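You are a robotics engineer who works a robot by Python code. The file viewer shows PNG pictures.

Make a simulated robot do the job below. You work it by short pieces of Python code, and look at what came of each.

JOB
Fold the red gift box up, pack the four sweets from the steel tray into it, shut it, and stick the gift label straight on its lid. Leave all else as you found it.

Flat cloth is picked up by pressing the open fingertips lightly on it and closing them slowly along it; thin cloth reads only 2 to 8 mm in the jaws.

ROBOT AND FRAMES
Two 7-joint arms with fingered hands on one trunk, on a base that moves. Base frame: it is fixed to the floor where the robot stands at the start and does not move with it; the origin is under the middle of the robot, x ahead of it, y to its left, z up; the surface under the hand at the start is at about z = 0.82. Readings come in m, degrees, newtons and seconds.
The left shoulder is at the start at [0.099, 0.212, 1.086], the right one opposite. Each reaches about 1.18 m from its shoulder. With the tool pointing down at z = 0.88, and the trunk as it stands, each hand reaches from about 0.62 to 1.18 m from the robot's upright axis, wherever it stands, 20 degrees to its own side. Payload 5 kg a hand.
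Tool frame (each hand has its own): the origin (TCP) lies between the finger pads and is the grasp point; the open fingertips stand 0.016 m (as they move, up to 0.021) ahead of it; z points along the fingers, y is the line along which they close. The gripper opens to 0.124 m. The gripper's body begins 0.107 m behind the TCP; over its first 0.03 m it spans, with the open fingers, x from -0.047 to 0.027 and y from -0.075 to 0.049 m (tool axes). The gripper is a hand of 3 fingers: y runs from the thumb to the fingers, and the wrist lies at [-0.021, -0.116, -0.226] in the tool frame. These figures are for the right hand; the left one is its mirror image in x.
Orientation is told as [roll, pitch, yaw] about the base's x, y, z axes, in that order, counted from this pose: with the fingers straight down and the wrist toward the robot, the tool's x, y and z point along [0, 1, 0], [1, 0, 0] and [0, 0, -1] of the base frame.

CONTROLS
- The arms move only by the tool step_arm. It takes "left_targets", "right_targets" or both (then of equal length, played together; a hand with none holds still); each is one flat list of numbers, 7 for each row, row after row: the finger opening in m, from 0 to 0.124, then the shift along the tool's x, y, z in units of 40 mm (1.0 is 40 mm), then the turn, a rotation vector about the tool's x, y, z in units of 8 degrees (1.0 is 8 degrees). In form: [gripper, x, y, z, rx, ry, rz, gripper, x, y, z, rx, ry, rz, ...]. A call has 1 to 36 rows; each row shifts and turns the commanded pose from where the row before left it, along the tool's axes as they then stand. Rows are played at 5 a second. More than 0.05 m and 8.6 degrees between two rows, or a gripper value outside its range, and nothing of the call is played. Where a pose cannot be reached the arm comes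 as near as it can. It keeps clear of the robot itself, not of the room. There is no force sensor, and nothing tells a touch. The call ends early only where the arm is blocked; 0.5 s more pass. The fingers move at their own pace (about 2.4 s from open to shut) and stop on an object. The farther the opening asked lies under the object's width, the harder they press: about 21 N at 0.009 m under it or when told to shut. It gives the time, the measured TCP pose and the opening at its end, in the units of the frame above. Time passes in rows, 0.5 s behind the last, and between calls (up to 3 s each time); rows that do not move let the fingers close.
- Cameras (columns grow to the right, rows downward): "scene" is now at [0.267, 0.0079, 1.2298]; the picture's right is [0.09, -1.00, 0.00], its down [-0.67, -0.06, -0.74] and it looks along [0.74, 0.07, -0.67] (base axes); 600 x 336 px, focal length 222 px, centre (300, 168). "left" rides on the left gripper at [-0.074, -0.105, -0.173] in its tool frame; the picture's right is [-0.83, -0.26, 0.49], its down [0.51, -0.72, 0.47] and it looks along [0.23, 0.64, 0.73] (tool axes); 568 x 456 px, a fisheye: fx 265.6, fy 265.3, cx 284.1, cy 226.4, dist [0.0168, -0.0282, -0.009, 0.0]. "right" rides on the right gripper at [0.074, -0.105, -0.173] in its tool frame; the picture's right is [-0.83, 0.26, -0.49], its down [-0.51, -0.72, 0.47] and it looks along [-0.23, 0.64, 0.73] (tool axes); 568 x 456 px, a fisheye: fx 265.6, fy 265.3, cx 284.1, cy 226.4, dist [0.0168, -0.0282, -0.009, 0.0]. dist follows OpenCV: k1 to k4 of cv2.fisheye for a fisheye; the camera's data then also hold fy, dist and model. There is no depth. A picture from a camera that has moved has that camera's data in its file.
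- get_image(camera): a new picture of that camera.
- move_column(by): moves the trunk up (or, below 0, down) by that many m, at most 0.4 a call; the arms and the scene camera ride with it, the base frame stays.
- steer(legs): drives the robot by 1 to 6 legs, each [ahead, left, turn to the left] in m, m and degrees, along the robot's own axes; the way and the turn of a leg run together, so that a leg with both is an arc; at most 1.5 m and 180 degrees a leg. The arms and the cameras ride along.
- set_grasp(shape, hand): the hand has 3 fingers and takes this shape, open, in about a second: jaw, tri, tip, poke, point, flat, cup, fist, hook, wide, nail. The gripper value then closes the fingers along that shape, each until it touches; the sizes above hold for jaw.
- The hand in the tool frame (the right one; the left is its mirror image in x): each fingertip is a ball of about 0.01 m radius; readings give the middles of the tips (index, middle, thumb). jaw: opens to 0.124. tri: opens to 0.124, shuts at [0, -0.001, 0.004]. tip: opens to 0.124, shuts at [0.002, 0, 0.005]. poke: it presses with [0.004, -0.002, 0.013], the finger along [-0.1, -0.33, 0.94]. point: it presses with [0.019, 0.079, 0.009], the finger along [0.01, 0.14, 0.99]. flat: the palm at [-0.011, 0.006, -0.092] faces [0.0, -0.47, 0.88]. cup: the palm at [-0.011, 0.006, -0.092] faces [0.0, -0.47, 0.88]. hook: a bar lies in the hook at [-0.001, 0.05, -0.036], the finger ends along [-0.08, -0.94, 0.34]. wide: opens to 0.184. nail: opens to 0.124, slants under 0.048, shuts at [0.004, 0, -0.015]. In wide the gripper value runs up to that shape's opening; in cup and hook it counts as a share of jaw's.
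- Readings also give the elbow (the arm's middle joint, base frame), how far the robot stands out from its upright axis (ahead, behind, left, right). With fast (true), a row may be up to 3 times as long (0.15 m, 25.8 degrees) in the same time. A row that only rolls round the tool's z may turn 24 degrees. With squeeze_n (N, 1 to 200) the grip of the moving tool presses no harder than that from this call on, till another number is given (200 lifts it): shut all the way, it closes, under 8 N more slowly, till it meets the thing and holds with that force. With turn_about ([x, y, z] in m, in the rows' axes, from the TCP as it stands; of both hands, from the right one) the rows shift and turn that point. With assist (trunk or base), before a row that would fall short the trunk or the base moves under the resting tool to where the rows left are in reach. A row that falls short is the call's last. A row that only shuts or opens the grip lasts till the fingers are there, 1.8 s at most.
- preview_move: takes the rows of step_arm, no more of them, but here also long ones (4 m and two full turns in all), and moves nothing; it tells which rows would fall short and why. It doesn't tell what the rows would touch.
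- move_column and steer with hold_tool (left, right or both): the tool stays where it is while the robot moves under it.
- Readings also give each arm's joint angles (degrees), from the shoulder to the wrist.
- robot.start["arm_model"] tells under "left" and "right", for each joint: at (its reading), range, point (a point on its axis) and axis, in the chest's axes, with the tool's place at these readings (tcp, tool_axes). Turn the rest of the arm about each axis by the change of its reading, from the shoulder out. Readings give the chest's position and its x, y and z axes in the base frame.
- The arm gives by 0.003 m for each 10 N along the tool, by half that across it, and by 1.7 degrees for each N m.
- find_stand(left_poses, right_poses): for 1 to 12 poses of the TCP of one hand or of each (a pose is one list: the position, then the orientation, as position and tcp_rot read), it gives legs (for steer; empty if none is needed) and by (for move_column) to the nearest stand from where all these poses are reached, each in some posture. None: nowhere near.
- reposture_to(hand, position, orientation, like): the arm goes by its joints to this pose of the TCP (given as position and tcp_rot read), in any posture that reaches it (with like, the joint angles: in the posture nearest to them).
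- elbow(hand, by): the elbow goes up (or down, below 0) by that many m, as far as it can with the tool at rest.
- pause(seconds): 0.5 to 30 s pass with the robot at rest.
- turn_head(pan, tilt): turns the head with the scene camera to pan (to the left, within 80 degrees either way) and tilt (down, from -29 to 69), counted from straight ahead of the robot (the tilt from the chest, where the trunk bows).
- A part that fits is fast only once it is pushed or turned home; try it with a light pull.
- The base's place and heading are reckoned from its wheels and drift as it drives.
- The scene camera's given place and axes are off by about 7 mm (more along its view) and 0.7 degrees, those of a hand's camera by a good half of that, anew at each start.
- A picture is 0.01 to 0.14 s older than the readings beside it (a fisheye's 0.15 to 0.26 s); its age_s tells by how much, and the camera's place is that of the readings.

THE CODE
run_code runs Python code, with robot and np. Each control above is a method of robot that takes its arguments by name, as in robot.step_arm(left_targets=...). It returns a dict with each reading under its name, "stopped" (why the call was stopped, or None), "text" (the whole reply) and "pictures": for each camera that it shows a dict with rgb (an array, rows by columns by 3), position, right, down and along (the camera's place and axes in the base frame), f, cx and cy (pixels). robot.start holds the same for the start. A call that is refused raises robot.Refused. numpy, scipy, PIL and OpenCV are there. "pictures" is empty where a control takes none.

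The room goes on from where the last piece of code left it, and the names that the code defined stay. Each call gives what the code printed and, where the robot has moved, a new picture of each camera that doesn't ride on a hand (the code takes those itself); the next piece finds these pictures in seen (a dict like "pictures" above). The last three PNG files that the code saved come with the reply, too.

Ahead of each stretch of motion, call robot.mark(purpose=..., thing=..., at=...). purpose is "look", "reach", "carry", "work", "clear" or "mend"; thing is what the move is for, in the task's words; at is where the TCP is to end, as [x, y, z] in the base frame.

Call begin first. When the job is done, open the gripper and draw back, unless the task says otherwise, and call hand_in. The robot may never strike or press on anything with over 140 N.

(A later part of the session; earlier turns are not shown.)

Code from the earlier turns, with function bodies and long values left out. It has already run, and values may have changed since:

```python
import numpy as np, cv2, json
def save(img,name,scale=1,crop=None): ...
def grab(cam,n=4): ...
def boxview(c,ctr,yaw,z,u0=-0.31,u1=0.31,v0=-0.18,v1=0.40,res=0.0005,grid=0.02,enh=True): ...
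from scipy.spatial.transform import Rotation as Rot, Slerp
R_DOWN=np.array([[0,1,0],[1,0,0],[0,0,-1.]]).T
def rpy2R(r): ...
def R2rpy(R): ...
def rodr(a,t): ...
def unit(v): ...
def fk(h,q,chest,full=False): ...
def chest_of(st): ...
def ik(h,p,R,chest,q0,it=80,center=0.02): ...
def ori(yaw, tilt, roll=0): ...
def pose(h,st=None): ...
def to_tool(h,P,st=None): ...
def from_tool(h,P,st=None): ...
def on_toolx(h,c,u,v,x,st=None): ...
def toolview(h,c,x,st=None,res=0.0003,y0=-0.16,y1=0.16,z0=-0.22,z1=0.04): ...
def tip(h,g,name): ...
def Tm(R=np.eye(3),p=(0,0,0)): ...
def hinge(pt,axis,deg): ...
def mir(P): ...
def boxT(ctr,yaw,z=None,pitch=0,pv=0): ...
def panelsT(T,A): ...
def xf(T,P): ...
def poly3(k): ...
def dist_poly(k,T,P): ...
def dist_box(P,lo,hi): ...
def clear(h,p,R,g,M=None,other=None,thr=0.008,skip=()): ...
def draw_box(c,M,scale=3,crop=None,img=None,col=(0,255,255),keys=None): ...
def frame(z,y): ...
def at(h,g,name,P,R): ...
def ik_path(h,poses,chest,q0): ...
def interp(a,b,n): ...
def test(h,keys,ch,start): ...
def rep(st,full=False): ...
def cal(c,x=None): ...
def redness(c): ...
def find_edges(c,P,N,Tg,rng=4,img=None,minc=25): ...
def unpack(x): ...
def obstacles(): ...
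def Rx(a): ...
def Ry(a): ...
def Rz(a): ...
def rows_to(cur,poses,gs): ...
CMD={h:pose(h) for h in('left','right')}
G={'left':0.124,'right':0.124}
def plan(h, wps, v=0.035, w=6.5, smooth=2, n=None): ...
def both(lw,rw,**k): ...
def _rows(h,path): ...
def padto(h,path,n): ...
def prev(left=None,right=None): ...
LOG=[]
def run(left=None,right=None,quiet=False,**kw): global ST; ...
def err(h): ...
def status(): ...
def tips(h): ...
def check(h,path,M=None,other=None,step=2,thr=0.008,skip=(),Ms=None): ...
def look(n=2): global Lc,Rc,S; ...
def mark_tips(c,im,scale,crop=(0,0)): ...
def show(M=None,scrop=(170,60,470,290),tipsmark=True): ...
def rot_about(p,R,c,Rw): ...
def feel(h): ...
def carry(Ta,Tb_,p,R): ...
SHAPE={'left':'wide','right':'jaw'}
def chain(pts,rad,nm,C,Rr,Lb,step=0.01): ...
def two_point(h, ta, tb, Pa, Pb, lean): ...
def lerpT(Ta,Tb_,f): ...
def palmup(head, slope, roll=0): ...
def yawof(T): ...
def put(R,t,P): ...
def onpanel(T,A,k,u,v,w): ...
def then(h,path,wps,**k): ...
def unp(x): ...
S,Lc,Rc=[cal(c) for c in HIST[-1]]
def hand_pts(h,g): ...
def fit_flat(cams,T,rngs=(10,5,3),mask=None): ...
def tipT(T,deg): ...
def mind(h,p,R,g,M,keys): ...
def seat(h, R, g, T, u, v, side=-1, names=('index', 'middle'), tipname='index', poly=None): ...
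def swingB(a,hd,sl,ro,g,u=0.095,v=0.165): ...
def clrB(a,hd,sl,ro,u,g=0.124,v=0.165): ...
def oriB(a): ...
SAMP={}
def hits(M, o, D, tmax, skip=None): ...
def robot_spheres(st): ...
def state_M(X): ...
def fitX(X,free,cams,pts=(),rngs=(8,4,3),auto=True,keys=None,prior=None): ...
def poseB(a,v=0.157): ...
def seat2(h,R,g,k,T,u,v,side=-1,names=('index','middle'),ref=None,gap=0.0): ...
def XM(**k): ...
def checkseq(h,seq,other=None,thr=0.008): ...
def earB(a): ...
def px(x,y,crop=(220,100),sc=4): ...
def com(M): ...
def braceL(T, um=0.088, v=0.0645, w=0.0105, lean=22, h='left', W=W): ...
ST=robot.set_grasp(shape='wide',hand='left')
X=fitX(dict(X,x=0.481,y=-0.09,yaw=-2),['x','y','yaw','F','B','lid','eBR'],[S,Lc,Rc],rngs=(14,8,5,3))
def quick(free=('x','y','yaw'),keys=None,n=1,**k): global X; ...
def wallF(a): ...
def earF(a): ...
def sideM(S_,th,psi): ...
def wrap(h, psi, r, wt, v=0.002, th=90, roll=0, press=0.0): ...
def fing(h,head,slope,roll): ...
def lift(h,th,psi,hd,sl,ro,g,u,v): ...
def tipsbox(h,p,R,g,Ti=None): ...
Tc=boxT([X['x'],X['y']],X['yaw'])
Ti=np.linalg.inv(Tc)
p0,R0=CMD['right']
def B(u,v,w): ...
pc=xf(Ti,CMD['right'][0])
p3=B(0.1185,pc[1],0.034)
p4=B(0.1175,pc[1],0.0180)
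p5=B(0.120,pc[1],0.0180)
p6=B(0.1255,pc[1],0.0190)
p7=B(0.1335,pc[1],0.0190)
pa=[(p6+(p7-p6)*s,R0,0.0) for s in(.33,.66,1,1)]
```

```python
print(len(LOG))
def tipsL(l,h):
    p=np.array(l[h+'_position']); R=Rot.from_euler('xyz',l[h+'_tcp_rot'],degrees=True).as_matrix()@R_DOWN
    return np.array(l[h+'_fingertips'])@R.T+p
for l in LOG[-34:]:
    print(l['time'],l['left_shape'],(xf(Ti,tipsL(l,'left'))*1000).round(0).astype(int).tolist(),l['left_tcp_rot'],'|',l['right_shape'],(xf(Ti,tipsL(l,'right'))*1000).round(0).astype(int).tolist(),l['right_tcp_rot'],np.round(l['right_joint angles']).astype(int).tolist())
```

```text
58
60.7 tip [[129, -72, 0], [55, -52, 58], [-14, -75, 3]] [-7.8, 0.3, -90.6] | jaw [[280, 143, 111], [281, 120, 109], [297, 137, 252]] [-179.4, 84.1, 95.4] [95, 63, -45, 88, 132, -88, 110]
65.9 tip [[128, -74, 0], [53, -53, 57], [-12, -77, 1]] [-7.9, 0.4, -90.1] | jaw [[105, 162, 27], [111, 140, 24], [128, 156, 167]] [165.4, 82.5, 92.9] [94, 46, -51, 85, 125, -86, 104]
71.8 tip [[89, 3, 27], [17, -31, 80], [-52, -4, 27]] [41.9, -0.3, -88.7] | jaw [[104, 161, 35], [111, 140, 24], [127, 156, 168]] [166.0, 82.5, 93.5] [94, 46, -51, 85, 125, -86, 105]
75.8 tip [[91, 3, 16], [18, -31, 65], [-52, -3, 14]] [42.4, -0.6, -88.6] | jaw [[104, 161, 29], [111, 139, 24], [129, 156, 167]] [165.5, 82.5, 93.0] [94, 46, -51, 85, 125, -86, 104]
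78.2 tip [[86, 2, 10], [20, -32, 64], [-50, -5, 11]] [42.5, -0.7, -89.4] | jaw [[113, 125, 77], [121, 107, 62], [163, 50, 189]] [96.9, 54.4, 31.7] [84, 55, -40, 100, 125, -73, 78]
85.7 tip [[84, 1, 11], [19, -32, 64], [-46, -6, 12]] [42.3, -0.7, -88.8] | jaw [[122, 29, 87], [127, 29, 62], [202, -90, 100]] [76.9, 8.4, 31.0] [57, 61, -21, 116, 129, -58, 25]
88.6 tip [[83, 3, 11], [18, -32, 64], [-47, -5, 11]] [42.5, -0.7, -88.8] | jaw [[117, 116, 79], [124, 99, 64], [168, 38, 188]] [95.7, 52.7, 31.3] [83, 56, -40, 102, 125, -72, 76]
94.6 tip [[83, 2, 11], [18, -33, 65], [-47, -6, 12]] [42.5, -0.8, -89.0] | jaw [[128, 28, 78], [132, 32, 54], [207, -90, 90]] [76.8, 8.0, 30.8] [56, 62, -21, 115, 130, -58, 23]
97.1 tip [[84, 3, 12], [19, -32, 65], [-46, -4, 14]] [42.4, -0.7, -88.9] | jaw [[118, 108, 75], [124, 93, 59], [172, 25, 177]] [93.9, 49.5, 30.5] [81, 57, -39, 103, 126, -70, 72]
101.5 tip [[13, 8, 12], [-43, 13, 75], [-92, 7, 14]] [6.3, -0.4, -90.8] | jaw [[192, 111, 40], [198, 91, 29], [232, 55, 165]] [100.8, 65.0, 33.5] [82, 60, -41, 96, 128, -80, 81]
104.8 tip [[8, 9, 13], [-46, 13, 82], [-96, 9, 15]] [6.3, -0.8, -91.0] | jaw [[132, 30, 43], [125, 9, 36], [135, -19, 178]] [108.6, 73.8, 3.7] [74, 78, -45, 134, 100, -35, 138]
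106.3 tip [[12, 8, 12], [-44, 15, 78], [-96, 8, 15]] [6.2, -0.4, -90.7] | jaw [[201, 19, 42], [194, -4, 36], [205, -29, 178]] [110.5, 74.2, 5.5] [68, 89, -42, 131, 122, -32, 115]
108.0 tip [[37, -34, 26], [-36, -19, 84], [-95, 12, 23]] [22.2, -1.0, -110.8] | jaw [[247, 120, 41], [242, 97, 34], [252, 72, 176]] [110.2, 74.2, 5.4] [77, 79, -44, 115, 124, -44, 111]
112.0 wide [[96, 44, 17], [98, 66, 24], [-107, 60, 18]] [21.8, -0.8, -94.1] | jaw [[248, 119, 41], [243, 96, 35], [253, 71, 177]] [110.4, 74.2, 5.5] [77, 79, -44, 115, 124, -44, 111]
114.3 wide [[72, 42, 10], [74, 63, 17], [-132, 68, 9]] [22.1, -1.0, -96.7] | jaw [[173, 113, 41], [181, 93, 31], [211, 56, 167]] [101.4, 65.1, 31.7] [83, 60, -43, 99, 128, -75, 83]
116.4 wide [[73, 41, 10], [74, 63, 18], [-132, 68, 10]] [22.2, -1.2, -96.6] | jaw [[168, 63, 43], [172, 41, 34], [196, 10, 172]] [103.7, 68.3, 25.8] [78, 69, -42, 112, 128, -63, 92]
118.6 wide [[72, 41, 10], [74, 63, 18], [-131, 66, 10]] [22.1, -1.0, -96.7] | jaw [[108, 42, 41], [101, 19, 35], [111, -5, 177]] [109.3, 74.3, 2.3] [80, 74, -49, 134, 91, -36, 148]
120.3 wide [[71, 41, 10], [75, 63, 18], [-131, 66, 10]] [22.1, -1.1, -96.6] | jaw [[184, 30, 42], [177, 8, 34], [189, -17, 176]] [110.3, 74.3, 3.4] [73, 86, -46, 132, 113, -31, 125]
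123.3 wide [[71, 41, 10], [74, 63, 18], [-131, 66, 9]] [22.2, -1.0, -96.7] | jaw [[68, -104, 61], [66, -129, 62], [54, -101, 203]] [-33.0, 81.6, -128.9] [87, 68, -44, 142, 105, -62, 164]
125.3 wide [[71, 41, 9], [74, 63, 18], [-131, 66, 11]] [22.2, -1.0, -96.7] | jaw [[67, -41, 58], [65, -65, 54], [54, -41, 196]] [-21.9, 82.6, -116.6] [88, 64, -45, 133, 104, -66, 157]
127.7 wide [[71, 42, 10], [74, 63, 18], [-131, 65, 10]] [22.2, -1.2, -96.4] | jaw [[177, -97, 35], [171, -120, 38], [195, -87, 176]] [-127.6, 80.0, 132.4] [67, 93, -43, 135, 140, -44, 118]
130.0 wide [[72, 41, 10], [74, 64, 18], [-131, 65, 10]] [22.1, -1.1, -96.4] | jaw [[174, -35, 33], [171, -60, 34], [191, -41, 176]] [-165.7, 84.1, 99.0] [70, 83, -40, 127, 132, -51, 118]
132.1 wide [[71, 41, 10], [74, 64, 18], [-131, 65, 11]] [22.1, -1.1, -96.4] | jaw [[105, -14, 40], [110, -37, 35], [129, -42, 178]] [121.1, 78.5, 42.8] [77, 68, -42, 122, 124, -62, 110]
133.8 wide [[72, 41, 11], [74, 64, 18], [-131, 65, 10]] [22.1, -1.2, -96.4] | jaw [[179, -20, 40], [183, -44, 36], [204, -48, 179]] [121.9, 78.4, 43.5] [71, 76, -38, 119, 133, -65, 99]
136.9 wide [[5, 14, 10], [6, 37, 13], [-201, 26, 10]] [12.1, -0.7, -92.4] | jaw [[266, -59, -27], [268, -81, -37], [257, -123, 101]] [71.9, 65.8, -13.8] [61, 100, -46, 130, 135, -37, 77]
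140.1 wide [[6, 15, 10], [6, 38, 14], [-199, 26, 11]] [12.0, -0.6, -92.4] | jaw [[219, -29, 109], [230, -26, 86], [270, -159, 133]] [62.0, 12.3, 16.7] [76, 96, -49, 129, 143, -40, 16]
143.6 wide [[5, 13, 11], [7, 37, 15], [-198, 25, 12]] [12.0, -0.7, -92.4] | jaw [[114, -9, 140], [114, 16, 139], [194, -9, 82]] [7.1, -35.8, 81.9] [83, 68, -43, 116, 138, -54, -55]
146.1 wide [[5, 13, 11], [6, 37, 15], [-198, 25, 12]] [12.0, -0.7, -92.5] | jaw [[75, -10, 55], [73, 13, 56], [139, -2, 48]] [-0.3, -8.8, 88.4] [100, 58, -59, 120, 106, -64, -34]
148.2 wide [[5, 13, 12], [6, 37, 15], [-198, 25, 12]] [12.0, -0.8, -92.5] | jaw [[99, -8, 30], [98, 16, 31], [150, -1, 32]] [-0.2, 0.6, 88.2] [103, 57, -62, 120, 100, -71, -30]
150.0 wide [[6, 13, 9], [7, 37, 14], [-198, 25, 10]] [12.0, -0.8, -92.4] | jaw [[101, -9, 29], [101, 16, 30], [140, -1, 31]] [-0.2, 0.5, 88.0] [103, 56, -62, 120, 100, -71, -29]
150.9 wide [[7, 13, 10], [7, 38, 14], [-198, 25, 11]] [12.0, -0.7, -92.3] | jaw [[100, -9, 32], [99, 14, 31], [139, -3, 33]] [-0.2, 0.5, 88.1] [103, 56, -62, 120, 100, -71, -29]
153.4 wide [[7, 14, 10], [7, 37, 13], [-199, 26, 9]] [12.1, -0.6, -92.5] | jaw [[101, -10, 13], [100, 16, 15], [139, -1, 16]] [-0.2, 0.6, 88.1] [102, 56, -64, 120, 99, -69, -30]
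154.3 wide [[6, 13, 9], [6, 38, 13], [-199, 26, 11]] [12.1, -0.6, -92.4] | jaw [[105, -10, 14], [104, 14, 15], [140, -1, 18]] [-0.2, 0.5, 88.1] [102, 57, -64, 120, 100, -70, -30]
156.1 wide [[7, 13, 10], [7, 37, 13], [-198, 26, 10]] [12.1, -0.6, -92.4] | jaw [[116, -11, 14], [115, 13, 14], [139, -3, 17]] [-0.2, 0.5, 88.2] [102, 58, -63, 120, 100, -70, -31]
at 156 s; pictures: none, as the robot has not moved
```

```python
X.update(oR=89.5,rR=180,eBR=90,eFR=90)
print(obstacles())
def earBL(a,h0=106):
    M=XM(eBL=a); R=fing('left',np.interp(a,[0,50,130],[h0,100,72]),np.interp(a,[0,50],[13,10]),np.interp(a,[0,130],[-25,-15]))
    return seat2('left',R,0.124,'eBL',M['eBL'],-0.175,0.077+0.034),0.124,M
def earFL(a):
    M=XM(eFL=a,F=np.interp(a,[0,15,40,90,130],[90,92,92,91,88])); R=fing('left',np.interp(a,[0,60,130],[84,88,102]),10,np.interp(a,[0,60,130],[8,0,-10]))
    return seat2('left',R,0.124,'eFL',M['eFL'],-np.interp(a,[0,130],[0.177,0.174]),-0.077-0.034),0.124,M
# pretend the turn was made
X0=dict(X); piv=B(0.129,0,0); dy=2.8
c=piv+Rz(dy)@(B(0,0,0)-piv); X.update(x=c[0],y=c[1],yaw=X['yaw']+dy); Tn=boxT([X['x'],X['y']],X['yaw'])
SHAPE['left']='jaw'
def Lat(T,hd,sl,ro,u,v,w,g=0.124,h='left'):
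    R=fing(h,hd,sl,ro); return put(R,tip(h,g,'index'),xf(T,[u,v,w]))+(g,)
pA=(CMD['left'][0]+np.array([-0.008,0.0,0.085]),CMD['left'][1],0.15)
wB=Lat(Tn,92,36,-150,-0.12,0.0,0.15); wC=Lat(Tn,97,28,-90,-0.20,0.03,0.125); wD=Lat(Tn,103,18,-45,-0.235,0.09,0.08); wE=Lat(Tn,106,13,-25,-0.215,0.125,0.045)
e0=earBL(-6)
g0=G['left']; G['left']=0.124
paL=plan('left',[pA[:2],wB,wC,wD,wE,e0[0]],v=0.04,w=8); G['left']=g0
check('left',paL,XM(),step=1,thr=0.012)
print('--'); ST0=ST
for a in(0,20,50,90,130):
    (p,R),g,M=earBL(a); print(a,tipsbox('left',p,R,g),clear('left',p,R,g,M,thr=0.02))
X.update(X0); SHAPE['left']='wide'
```

```text
{'table': ([0.4373, -0.82, 0.8019999999999999], [1.0, 0.57, 0.82]), 'disp': ([0.585, 0.29, 0.82], [0.71, 0.43, 0.9049999999999999]), 'card': ([0.795, 0.125, 0.82], [0.99, 0.55, 1.09]), 'tray': ([0.49, -0.71, 0.82], [0.87, -0.54, 0.84])}
  left 0 ['table/indextip:-10', 'base/indextip:-10', 'oL/thumbtip:-10']
  left 24 ['disp/palm:11']
  left 25 ['eBL/middletip:9']
  left 26 ['table/middle2:11', 'eBL/middletip:5']
left 27 rows; end q [ 76.  55. -30. 101. 118. -82.  90.] elbow [0.19 0.51 0.88]
--
0 [[-172.0, 110.0, 38.0], [-178.0, 90.0, 28.0], [-202.0, 50.0, 166.0]] ['table/middle2:11', 'eBL/middletip:0', 'oL/middle2:17']
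20 [[-176.0, 91.0, 39.0], [-182.0, 70.0, 29.0], [-205.0, 33.0, 168.0]] ['table/middle2:12', 'eBL/middletip:0', 'oL/middle2:10', 'sL/middle2:11', 'iL/middle3:11']
50 [[-167.0, 62.0, 40.0], [-171.0, 40.0, 31.0], [-196.0, 8.0, 172.0]] ['table/middle5:14', 'eBL/middletip:-0', 'oL/middle3:12', 'sL/middle4:12', 'iL/middle5:12']
90 [[-137.0, 41.0, 41.0], [-136.0, 18.0, 33.0], [-152.0, -12.0, 175.0]] ['table/middle2:16', 'eBL/middletip:-0', 'oL/middle2:14', 'sL/middle5:19']
130 [[-108.0, 42.0, 40.0], [-101.0, 20.0, 34.0], [-111.0, -5.0, 177.0]] ['table/middle2:16', 'base/middle2:14', 'eBL/indextip:0', 'oL/middle3:14']
at 156 s; pictures: none, as the robot has not moved
```

```python
robot.mark(purpose='clear',thing='right side wall of the red gift box',at=B(0.11,0,0.115).tolist())
Xn=dict(X); Xn.update(x=c[0],y=c[1],yaw=X['yaw']+dy)
X0=dict(X); X.update(Xn); SHAPE['left']='jaw'
wB=Lat(Tn,92,36,-150,-0.12,0.0,0.15); wC=Lat(Tn,97,28,-90,-0.19,0.03,0.125)
X.update(X0); SHAPE['left']='wide'
pA0=(CMD['left'][0]+np.array([-0.003,0.0,0.03]),CMD['left'][1],0.184)
paL=plan('left',[pA0,pA,wB,wC],v=0.03,w=7)
pr,Rr=CMD['right']; pn=B(0.129,pc[1],0.0185); Rn=Rz(dy+0.3)@Rr
paR=[(pn,Rr,0.0)]*3+[(pn,Rz((dy+0.3)*s)@Rr,0.0) for s in(0.25,0.5,0.75,1,1)]
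po=xf(Tn,[0.126,pc[1],0.0195])
paR+=[(po,Rn,0.02),(po+[0,0,0.002],Rn,0.032),(po+[0,0,0.008],Rn,0.044)]
paR+=then('right',paR,[(po+[-0.004,0,0.06],Rn,0.07),(xf(Tn,[0.115,0,0.112]),Rn,0.09)],v=0.025)
print(len(paL),len(paR))
check('right',paR[8:],state_M(Xn),other=paL[8:],step=1,thr=0.004)
run(left=paL,right=paR,squeeze_n=200)
print(ST['left_fingertips'])
X.update(Xn); SHAPE['left']='jaw'
Tc=quick(('x','y','yaw','oR','F','B'),n=2,keys=[k for k in SAMP if k not in('iR','eBR','eFR')]); show(XM())
```

```text
22 17
  right 0 ['base/indextip:3']
right 9 rows; end q [110.  54. -60. 118. 107. -77. -29.] elbow [ 0.27 -0.66  1.02]
left t 161.6 p [0.4347, 0.135, 0.9495] err mm [-1.  -0.6  0.2] deg [ 0.  -0.   0.1] w 0.1264 q [45, 66, 0, 124, 116, -60, 36] el [0.04, 0.56, 0.9]
right t 161.6 p [0.4784, -0.2019, 0.9337] err mm [ 0.5 -1.   0.7] deg [ 0.2  0.  -0.2] w 0.0907 q [110, 54, -60, 118, 107, -77, -29] el [0.27, -0.67, 1.02]
[[-0.0077, 0.0713, 0.0044], [0.0158, 0.0715, 0.0055], [-0.001, -0.072, 0.0017]]
{'x': 0.4802, 'y': -0.0852, 'yaw': -0.8, 'F': 85.3, 'B': 86.5, 'lid': 0.0, 'eBR': 90.0, 'eFR': 90.0, 'oR': 90.1, 'rR': 180.0} med 0.3 {'base': 52, 'F': 115, 'lid': 5, 'tuck': 120, 'oR': 60, 'sR': 29, 'dR': 47, 'eBL': 15, 'eFL': 25, 'oL': 10, 'iL': 52, 'dL': 56}
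at 162 s; pictures: scene, s.png, l.png, r.png
```

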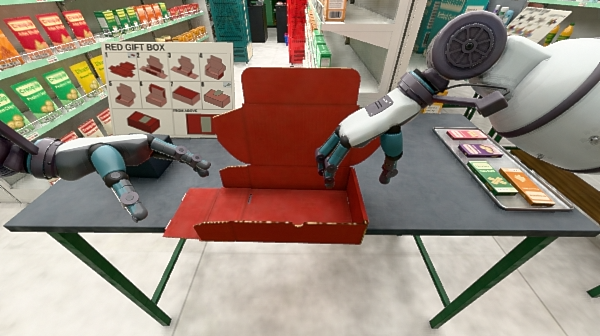

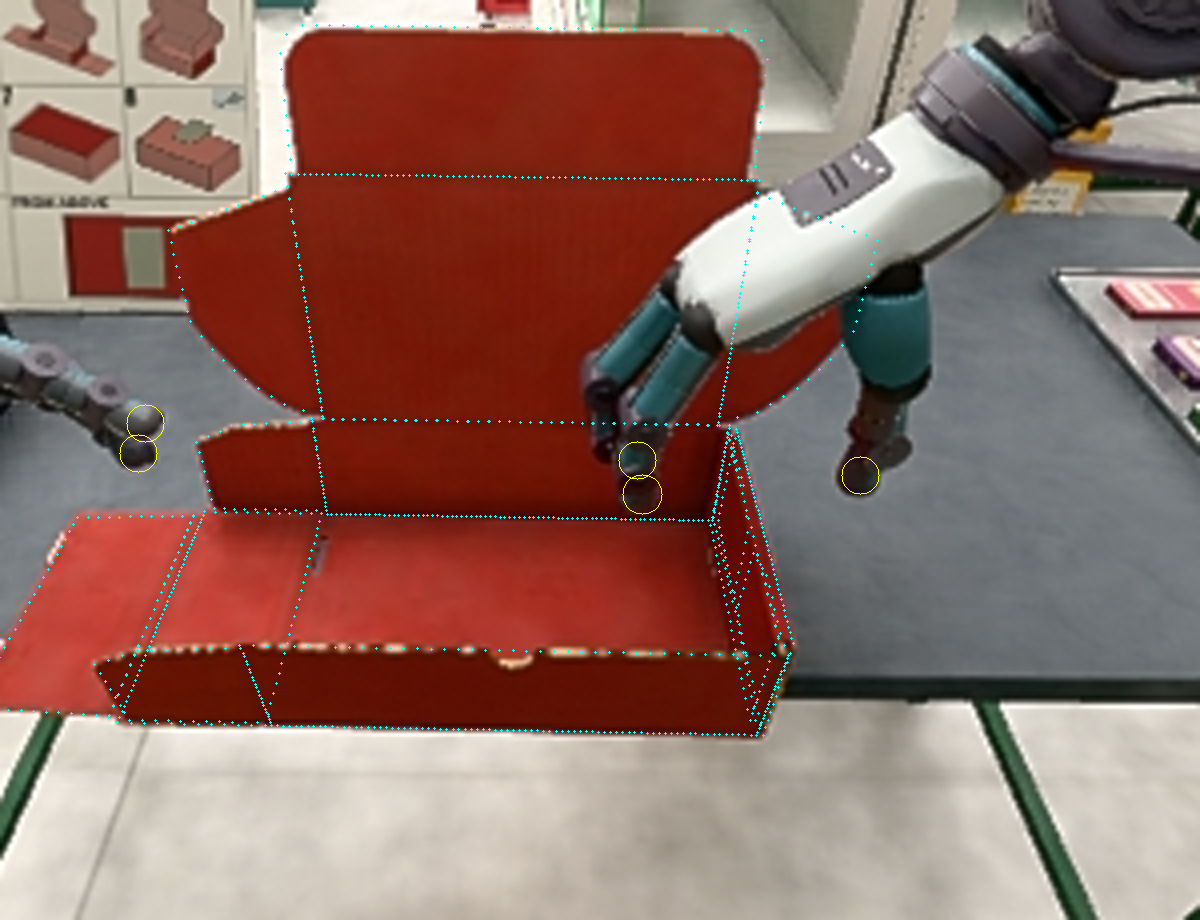

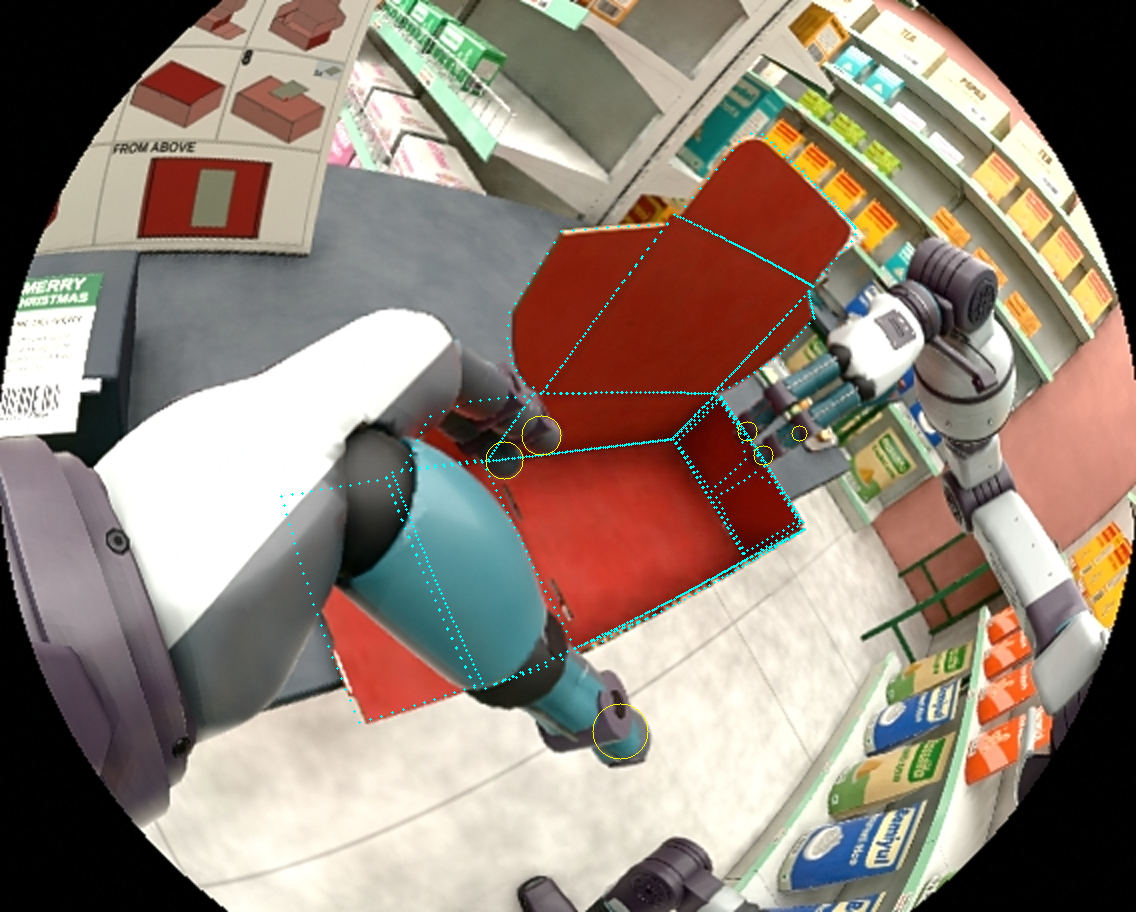

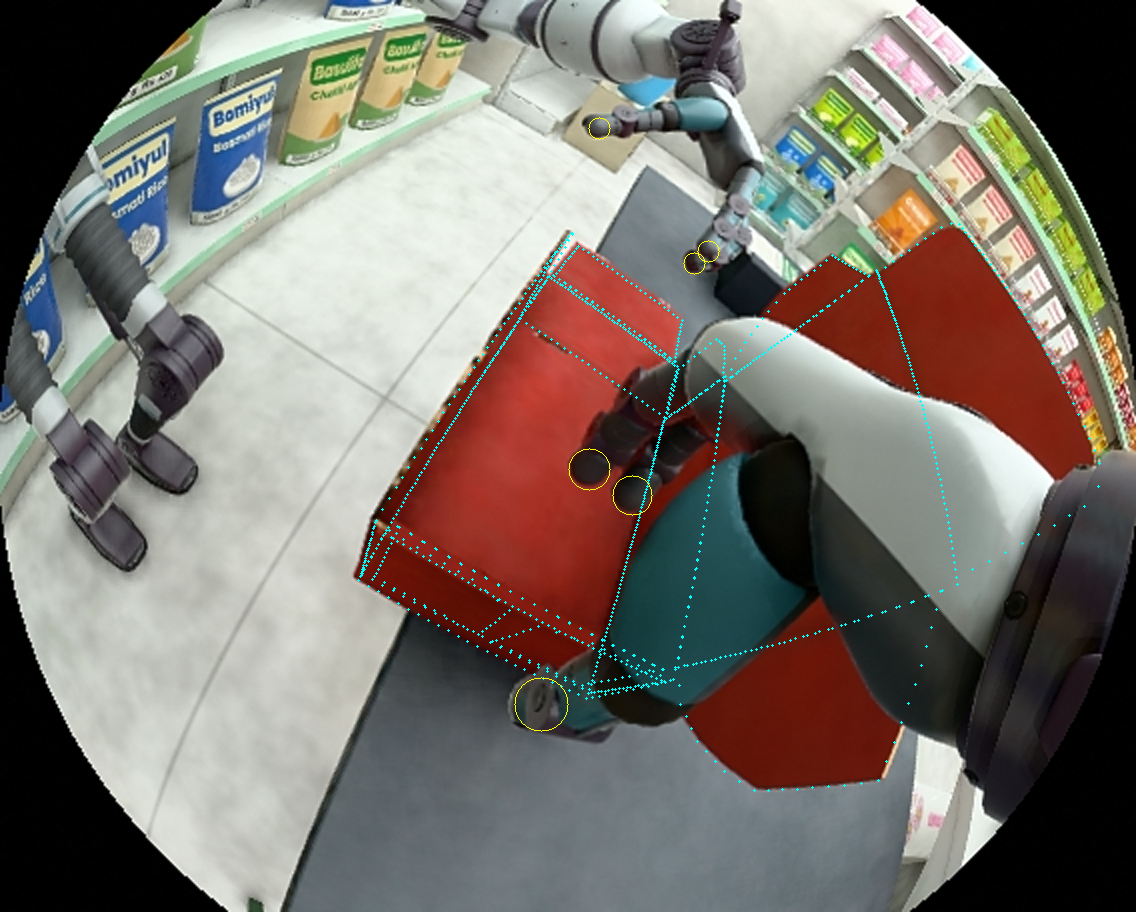

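```python
Ti=np.linalg.inv(Tc); eu,ev=Tc[:3,0],Tc[:3,1]
Wj=np.array([tip('right',0.124,n) for n in('index','middle','thumb')]); print(Wj)
pH,RH=braceL(Tc,um=0.072,v=0.0635,w=0.0105,lean=22,h='right',W=Wj)
print(pH,tipsbox('right',pH,RH,0.124),clear('right',pH,RH,0.124,XM(),thr=0.02))
a1=pH+np.array([0,0,0.095])-ev*0.03+eu*0.035; a2=pH+np.array([0,0,0.04])-ev*0.012; a3=pH+np.array([0,0,0.008])-ev*0.002
paR=plan('right',[(a1,RH,0.11),(a2,RH,0.124),(a3,RH,0.124)],v=0.03)
paR+=then('right',paR,[(pH-np.array([0,0,0.009]),RH)],v=0.007)
wD=Lat(Tc,102,20,-48,-0.228,0.085,0.088); wE=Lat(Tc,105,14,-25,-0.212,0.126,0.048)
e0=earBL(-8)
paL=plan('left',[wD,wE,e0[0]],n=len(paR))
check('right',paR,XM(),other=paL,step=1); check('left',paL,XM(),other=paR,step=1,thr=0.012)
prev(paL,paR)
sB=[earBL(a) for a in(0,20,50,90,130)]
for (p,R),g,M in sB: print(clear('left',p,R,g,M,other=('right',pH,RH,0.124),thr=0.008),clear('right',pH,RH,0.124,{'eBL':M['eBL']},thr=0.02))
```

```text
[[ 0.0085      0.07196491  0.00322807]
 [-0.0155      0.07249123  0.00441754]
 [ 0.         -0.07252632  0.00166667]]
[ 0.53542304 -0.08761175  0.83536484] [[-69.0, 41.0, 10.0], [-72.0, 63.0, 18.0], [74.0, 63.0, 10.0]] ['table/indextip:1', 'base/indextip:-1', 'B/thumbtip:3', 'lid/middle5:20']
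  right 7 ['base/indextip:7', 'B/thumbtip:6']
  right 8 ['table/indextip:7', 'base/indextip:5', 'B/thumbtip:5']
  right 9 ['table/indextip:1', 'base/indextip:-1', 'B/thumbtip:4']
  right 10 ['table/indextip:-5', 'base/indextip:-7', 'B/thumbtip:3']
  right 11 ['table/indextip:-8', 'base/indextip:-10', 'B/thumbtip:3']
right 12 rows; end q [101.  45. -66. 121.  76. -60. -31.] elbow [ 0.31 -0.61  0.94]
  left 10 ['eBL/middletip:11']
  left 11 ['table/middle2:11', 'eBL/middletip:8']
left 12 rows; end q [ 79.  53. -32.  97. 118. -84.  87.] elbow [0.2  0.5  0.89]
['every row is in reach', 'left fingertips at the last pose, as now bent (base frame): [[0.599, 0.082, 0.859], [0.579, 0.089, 0.849], [0.54, 0.113, 0.986]]', 'right fingertips at the last pose, as now bent (base frame): [[0.525, -0.033, 0.821], [0.548, -0.032, 0.83], [0.543, -0.143, 0.822]]']
['eBL/middletip:0'] ['table/indextip:1']
['eBL/middletip:0'] ['table/indextip:1']
['eBL/middletip:-0'] ['table/indextip:1']
['eBL/middletip:-0'] ['table/indextip:1']
['eBL/indextip:0', 'otherhand/indextip:14'] ['table/indextip:1', 'eBL/index2:7']
at 162 s; pictures: scene
```

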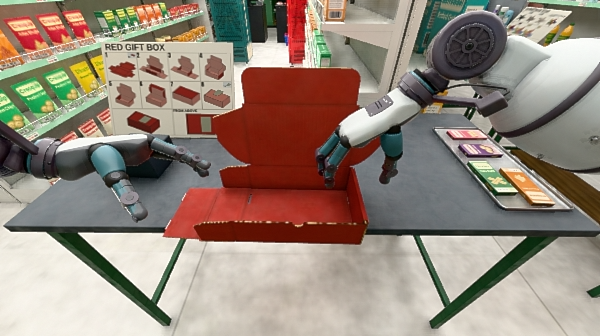

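```python
robot.mark(purpose='reach',thing='back-left ear of the red gift box',at=e0[0][0].tolist())
pH,RH=braceL(Tc,um=0.068,v=0.0645,w=0.0105,lean=22,h='right',W=Wj)
a1=pH+np.array([0,0,0.095])-ev*0.03+eu*0.035; a2=pH+np.array([0,0,0.04])-ev*0.012; a3=pH+np.array([0,0,0.008])-ev*0.002
paR=plan('right',[(a1,RH,0.11),(a2,RH,0.124),(a3,RH,0.124)],v=0.03)
paR+=then('right',paR,[(pH-np.array([0,0,0.009]),RH)],v=0.007)
paL=plan('left',[wD,wE,e0[0]],n=len(paR))
run(left=paL,right=paR); feel('right')
Tc=quick(('x','y','yaw','F','B'),n=2,keys=[k for k in SAMP if k not in('iR','eBR','eFR')]); show(XM())
```

```text
left t 165.2 p [0.5668, 0.1004, 0.9191] err mm [-1.  -0.2 -1.4] deg [ 0.  -0.3  0.1] w 0.1261 q [79, 53, -32, 97, 118, -84, 87] el [0.2, 0.49, 0.88]
right t 165.2 p [0.5348, -0.0911, 0.8337] err mm [-1.6  0.5  7.3] deg [-0.3 -0.2 -0.6] w 0.1236 q [102, 45, -67, 121, 77, -60, -31] el [0.31, -0.61, 0.95]
  cmd z 0.8264 err [-1.6  0.5  7.3] [-0.3 -0.2 -0.6] tips [0.8297 0.8372 0.8302] [[7.2, 71.3, 3.4], [-15.9, 73.0, 4.7], [-1.1, -73.3, 2.1]]
{'x': 0.4805, 'y': -0.0855, 'yaw': -0.6, 'F': 86.8, 'B': 85.5, 'lid': 0.0, 'eBR': 90.0, 'eFR': 90.0, 'oR': 90.1, 'rR': 180.0} med 0.31 {'base': 68, 'F': 84, 'lid': 7, 'tuck': 87, 'oR': 42, 'sR': 27, 'eBL': 16, 'eFL': 34, 'oL': 10, 'iL': 58, 'dL': 45, 'B': 41, 'dR': 27}
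at 165 s; pictures: scene, s.png, l.png, r.png
```

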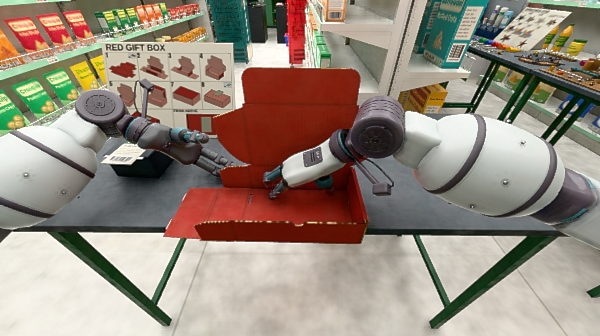

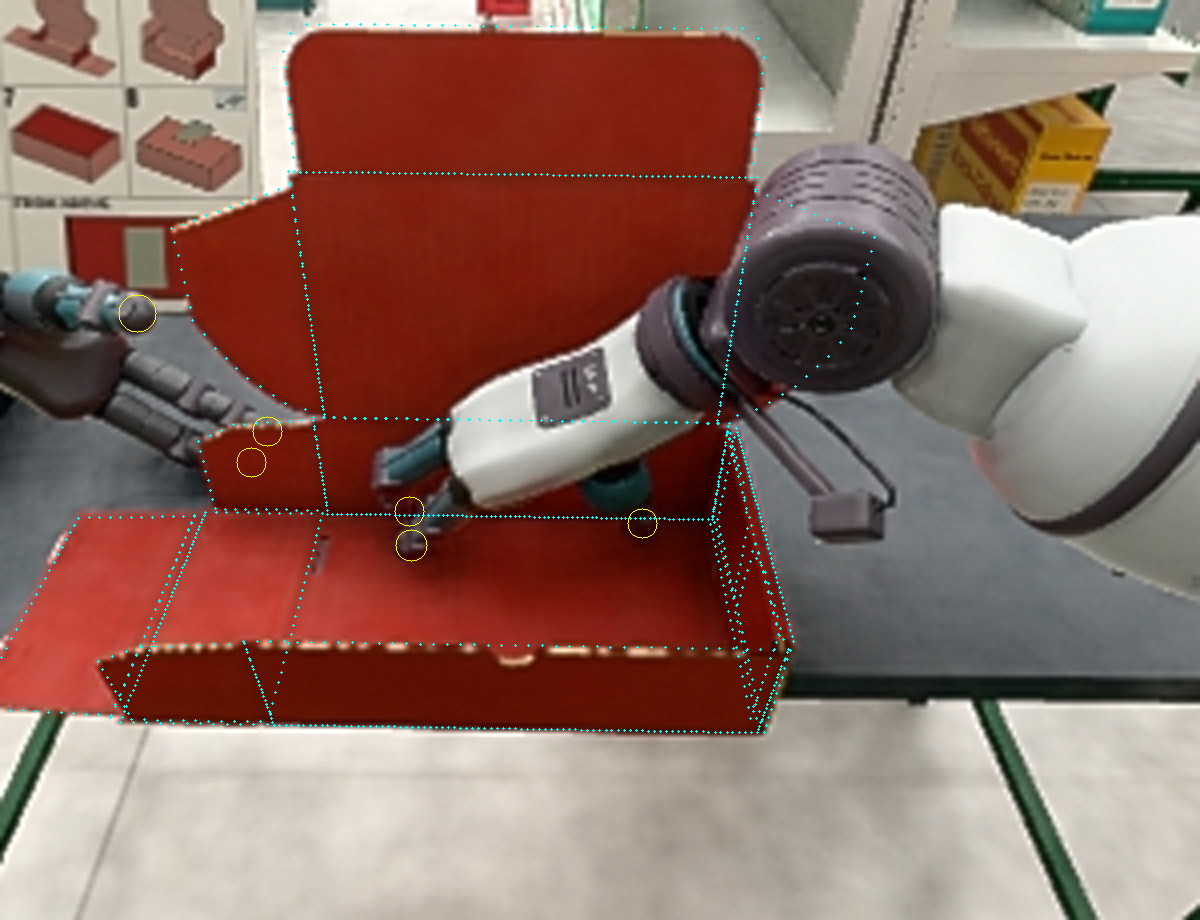

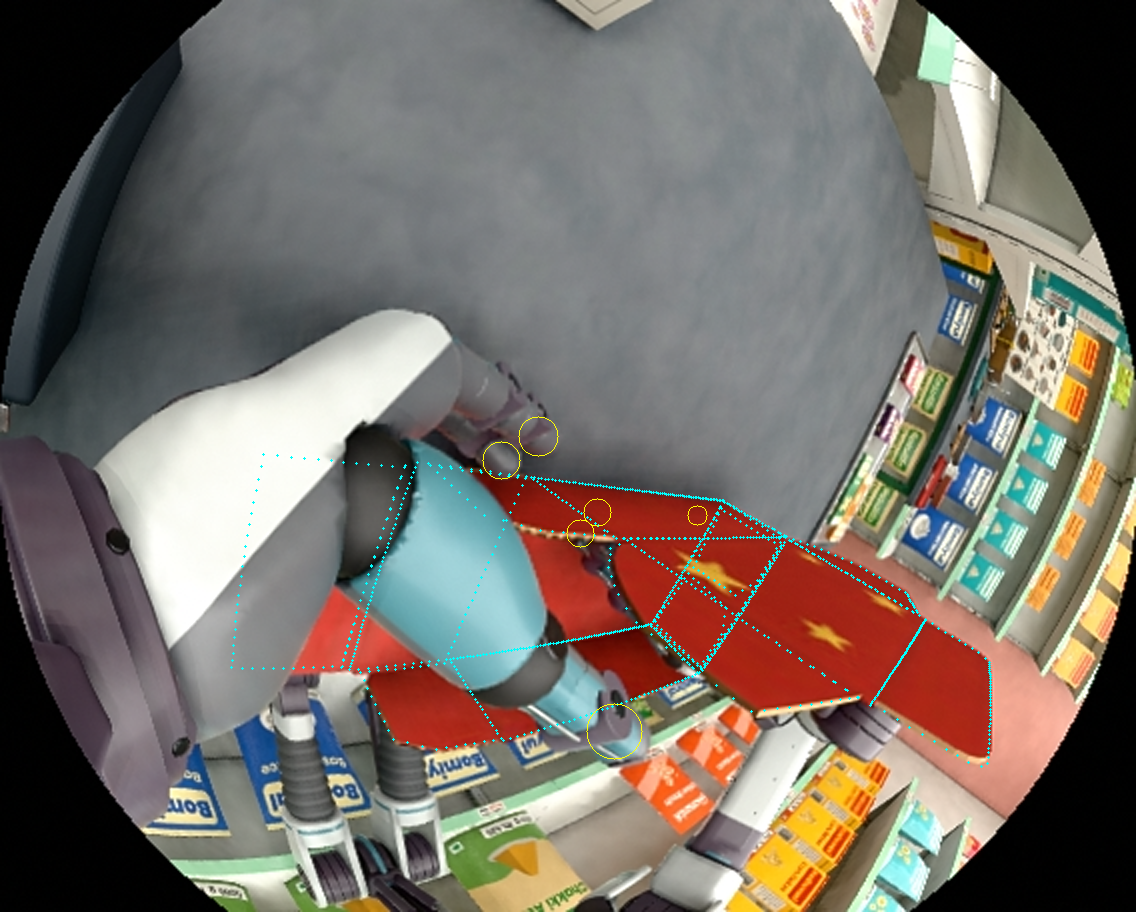

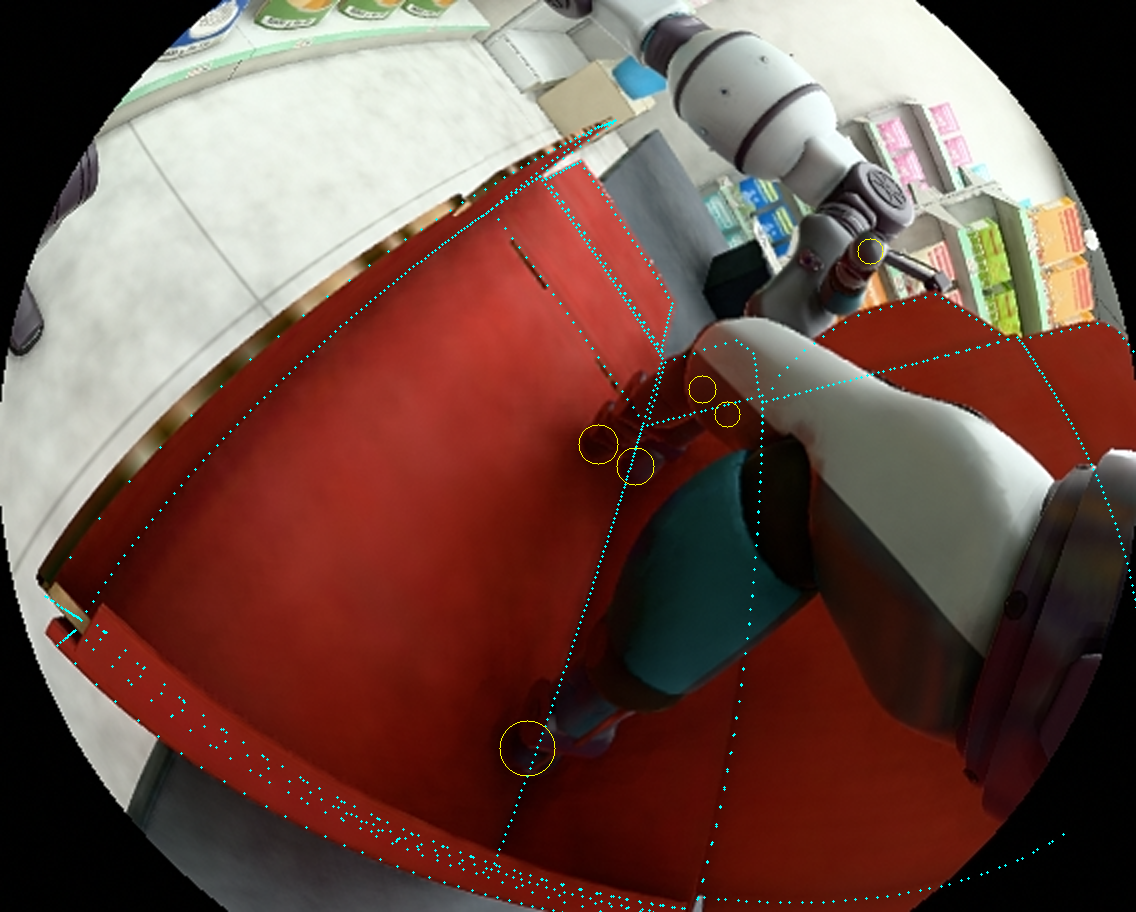

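```python
def earBL(a,h0=106):
    M=XM(eBL=a,B=np.interp(a,[-8,0,20,90,130],[X['B'],87,90,89,86])); R=fing('left',np.interp(a,[0,50,130],[h0,100,72]),np.interp(a,[0,50],[13,10]),np.interp(a,[0,130],[-25,-15]))
    return seat2('left',R,0.124,'eBL',M['eBL'],-0.175,0.077+0.036),0.124,M
sB=[earBL(a) for a in(0,20,35,50,70,90,110,130)]
robot.mark(purpose='work',thing='back-left ear of the red gift box',at=sB[-1][0][0].tolist())
pa=plan('left',[s[0] for s in sB[:4]],v=0.012,w=5)
run(left=pa)
Tc=quick(('x','y','yaw','F','B','eBL'),n=2,keys=[k for k in SAMP if k not in('iR','eBR','eFR')],eBL=50,B=89); show(XM())
```

```text
left t 166.9 p [0.5124, 0.1001, 0.9262] err mm [-0.6  0.7  0.7] deg [ 0.  -0.4  0. ] w 0.1256 q [70, 61, -28, 109, 122, -74, 95] el [0.14, 0.54, 0.9]
right t 166.9 p [0.5362, -0.0928, 0.8353] err mm [-0.2 -1.2  8.9] deg [-0.7 -0.3 -0.5] w 0.1143 q [102, 45, -67, 121, 77, -60, -31] el [0.31, -0.61, 0.95]
{'x': 0.4803, 'y': -0.0859, 'yaw': -0.5, 'F': 87.2, 'B': 85.5, 'lid': 0.0, 'eBR': 90.0, 'eFR': 90.0, 'oR': 90.1, 'rR': 180.0, 'eBL': 53.7} med 0.32 {'base': 60, 'F': 92, 'lid': 37, 'tuck': 78, 'oR': 44, 'sR': 28, 'eBL': 16, 'eFL': 20, 'oL': 13, 'iL': 33, 'dL': 45, 'B': 32, 'dR': 28}
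at 167 s; pictures: scene, s.png, l.png, r.png
```

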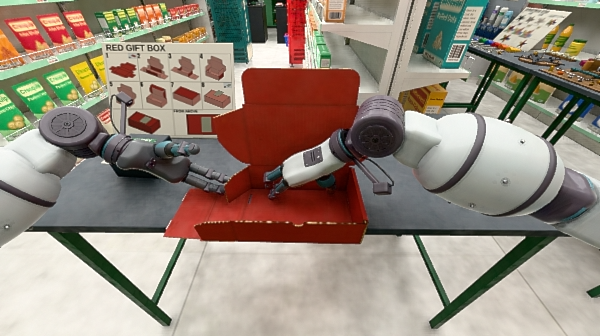

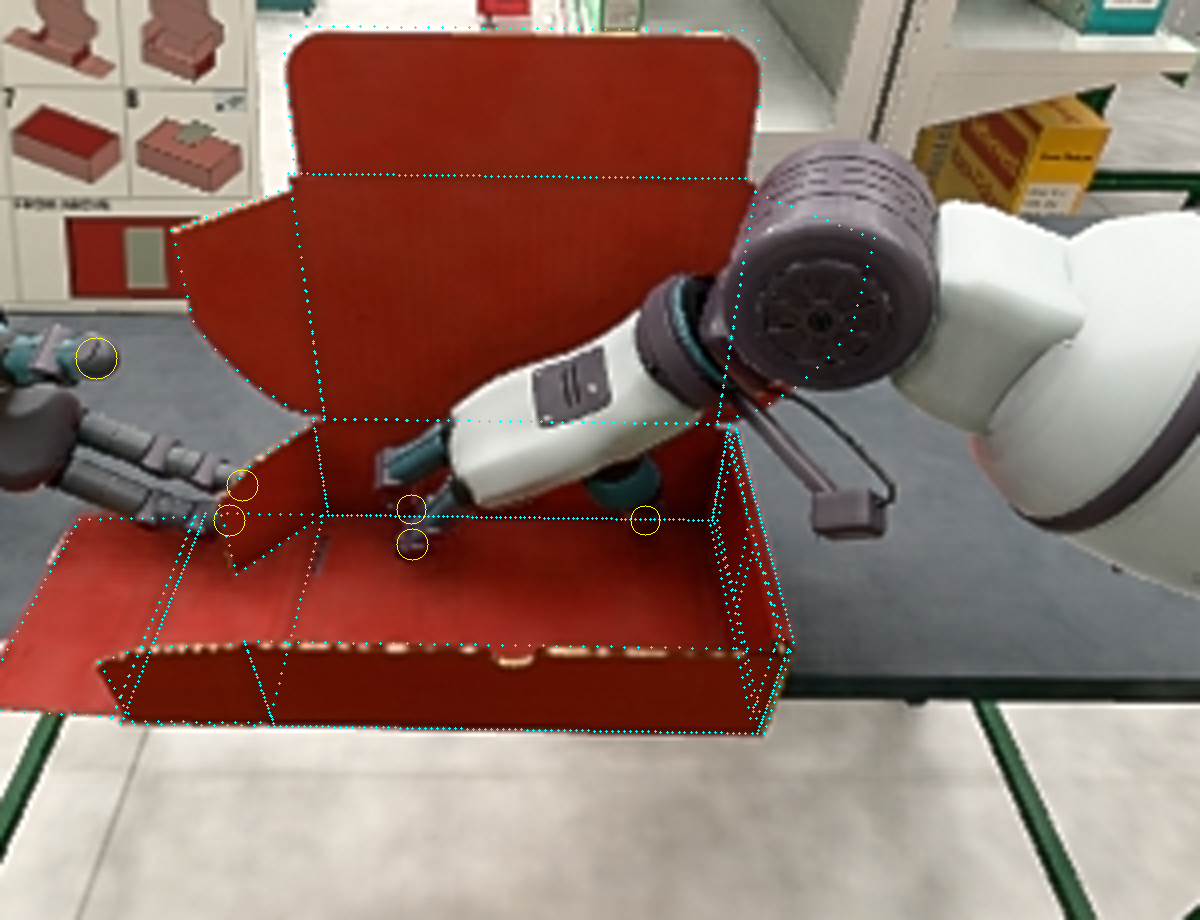

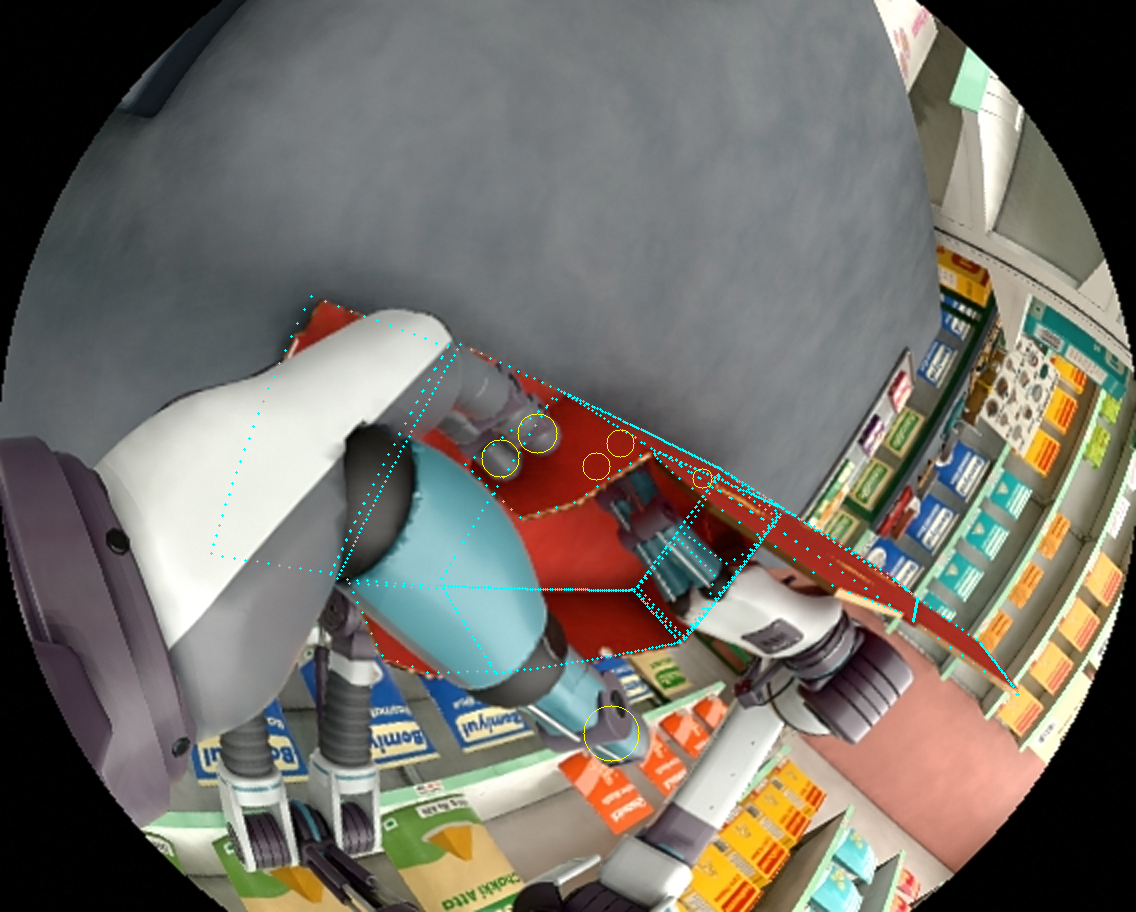

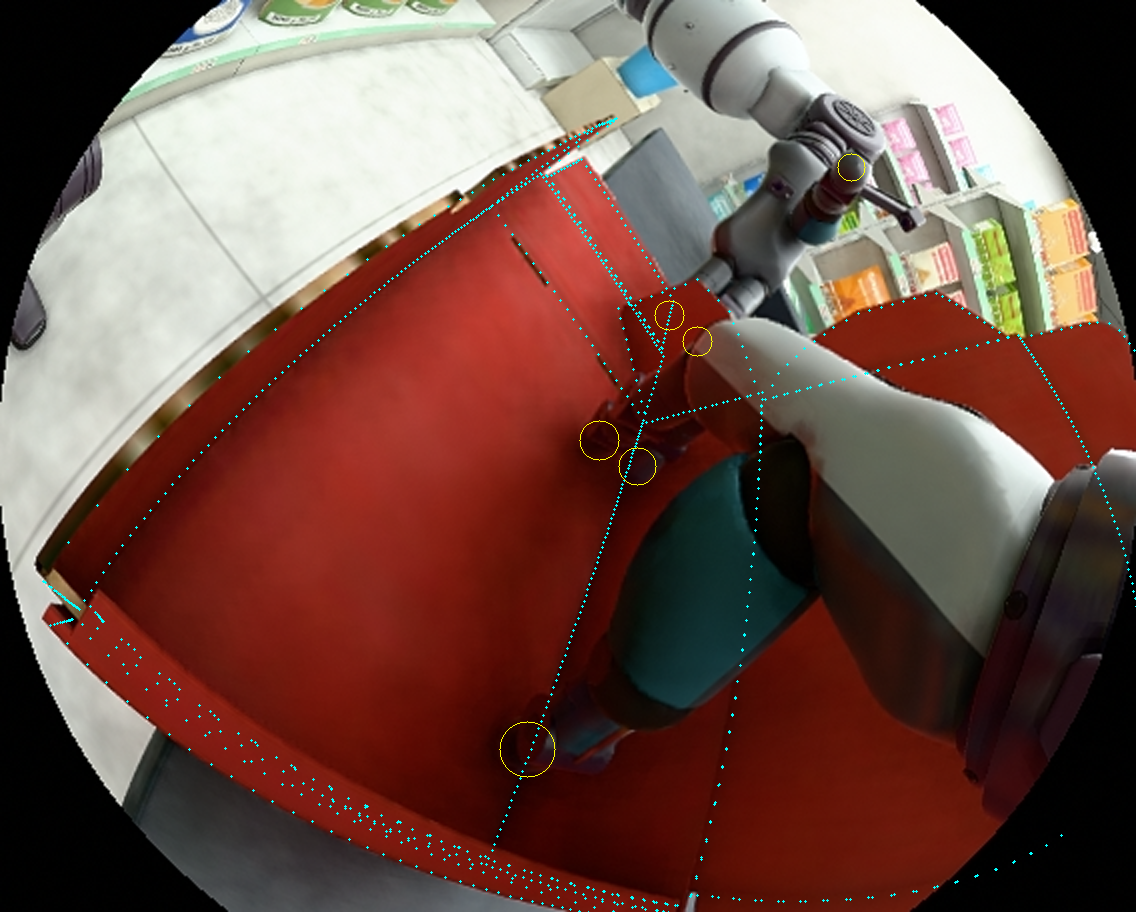

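```python
def earBL(a,h0=106):
    M=XM(eBL=a); R=fing('left',np.interp(a,[0,50,130],[h0,100,72]),np.interp(a,[0,50],[13,10]),np.interp(a,[0,130],[-25,-15]))
    return seat2('left',R,0.124,'eBL',M['eBL'],-0.175,0.077+0.036),0.124,M
sB=[earBL(a) for a in(70,90,110,130)]
pa=plan('left',[s[0] for s in sB],v=0.015,w=6)
wO=Lat(Tc,78,10,-12,-0.175,0.022,0.042)
pa+=then('left',pa,[wO],v=0.025)
w1=Lat(Tc,80,10,-4,-0.228,-0.02,0.045); w2=Lat(Tc,82,10,4,-0.228,-0.10,0.042); 
sF=[earFL(a) for a in(-8,0,20,40,60,90,110,130)]
pb=then('left',pa,[w1,w2,sF[0][0]],v=0.03)
pc_=then('left',pb,[s[0] for s in sF[1:]],v=0.015)
check('left',pa+pb,XM(eBL=86),step=1,skip=('eBL',))
prev(pa+pb+pc_)
for (p,R),g,M in sF: print(tipsbox('left',p,R,g),clear('left',p,R,g,dict(M,eBL=XM(eBL=86)['eBL']),other=('right',pH,RH,0.124),thr=0.008),clear('right',pH,RH,0.124,{'eFL':M['eFL']},thr=0.02,skip=('table',)))
```

```text
left 4 ['otherhand/indextip:34']
  left 5 ['otherhand/indextip:24']
  left 6 ['otherhand/indextip:19']
  left 7 ['otherhand/indextip:30']
left 19 rows; end q [ 60.  91. -34. 133. 139. -47. 118.] elbow [0.   0.61 1.09]
['every row is in reach', 'left fingertips at the last pose, as now bent (base frame): [[0.462, 0.018, 0.86], [0.439, 0.023, 0.855], [0.435, 0.042, 1.0]]']
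[[-175.0, -98.0, 33.0], [-171.0, -121.0, 36.0], [-193.0, -89.0, 176.0]] ['eFL/index2:0'] []
[[-179.0, -88.0, 33.0], [-175.0, -111.0, 36.0], [-197.0, -79.0, 176.0]] ['eFL/index2:-0'] []
[[-183.0, -67.0, 33.0], [-179.0, -90.0, 35.0], [-199.0, -63.0, 177.0]] ['eFL/indextip:0'] []
[[-178.0, -46.0, 33.0], [-175.0, -69.0, 34.0], [-194.0, -49.0, 177.0]] ['eFL/indextip:-0'] []
[[-165.0, -28.0, 33.0], [-163.0, -52.0, 33.0], [-182.0, -37.0, 177.0]] ['eFL/indextip:0'] []
[[-136.0, -15.0, 34.0], [-137.0, -38.0, 32.0], [-154.0, -32.0, 177.0]] ['eFL/indextip:0'] []
[[-120.0, -14.0, 36.0], [-123.0, -38.0, 33.0], [-140.0, -37.0, 178.0]] ['eBL/index2:8', 'eFL/middletip:0'] []
[[-104.0, -18.0, 38.0], [-109.0, -41.0, 34.0], [-128.0, -46.0, 178.0]] ['eBL/index3:6', 'eFL/middletip:0'] []
at 169 s; pictures: scene
```

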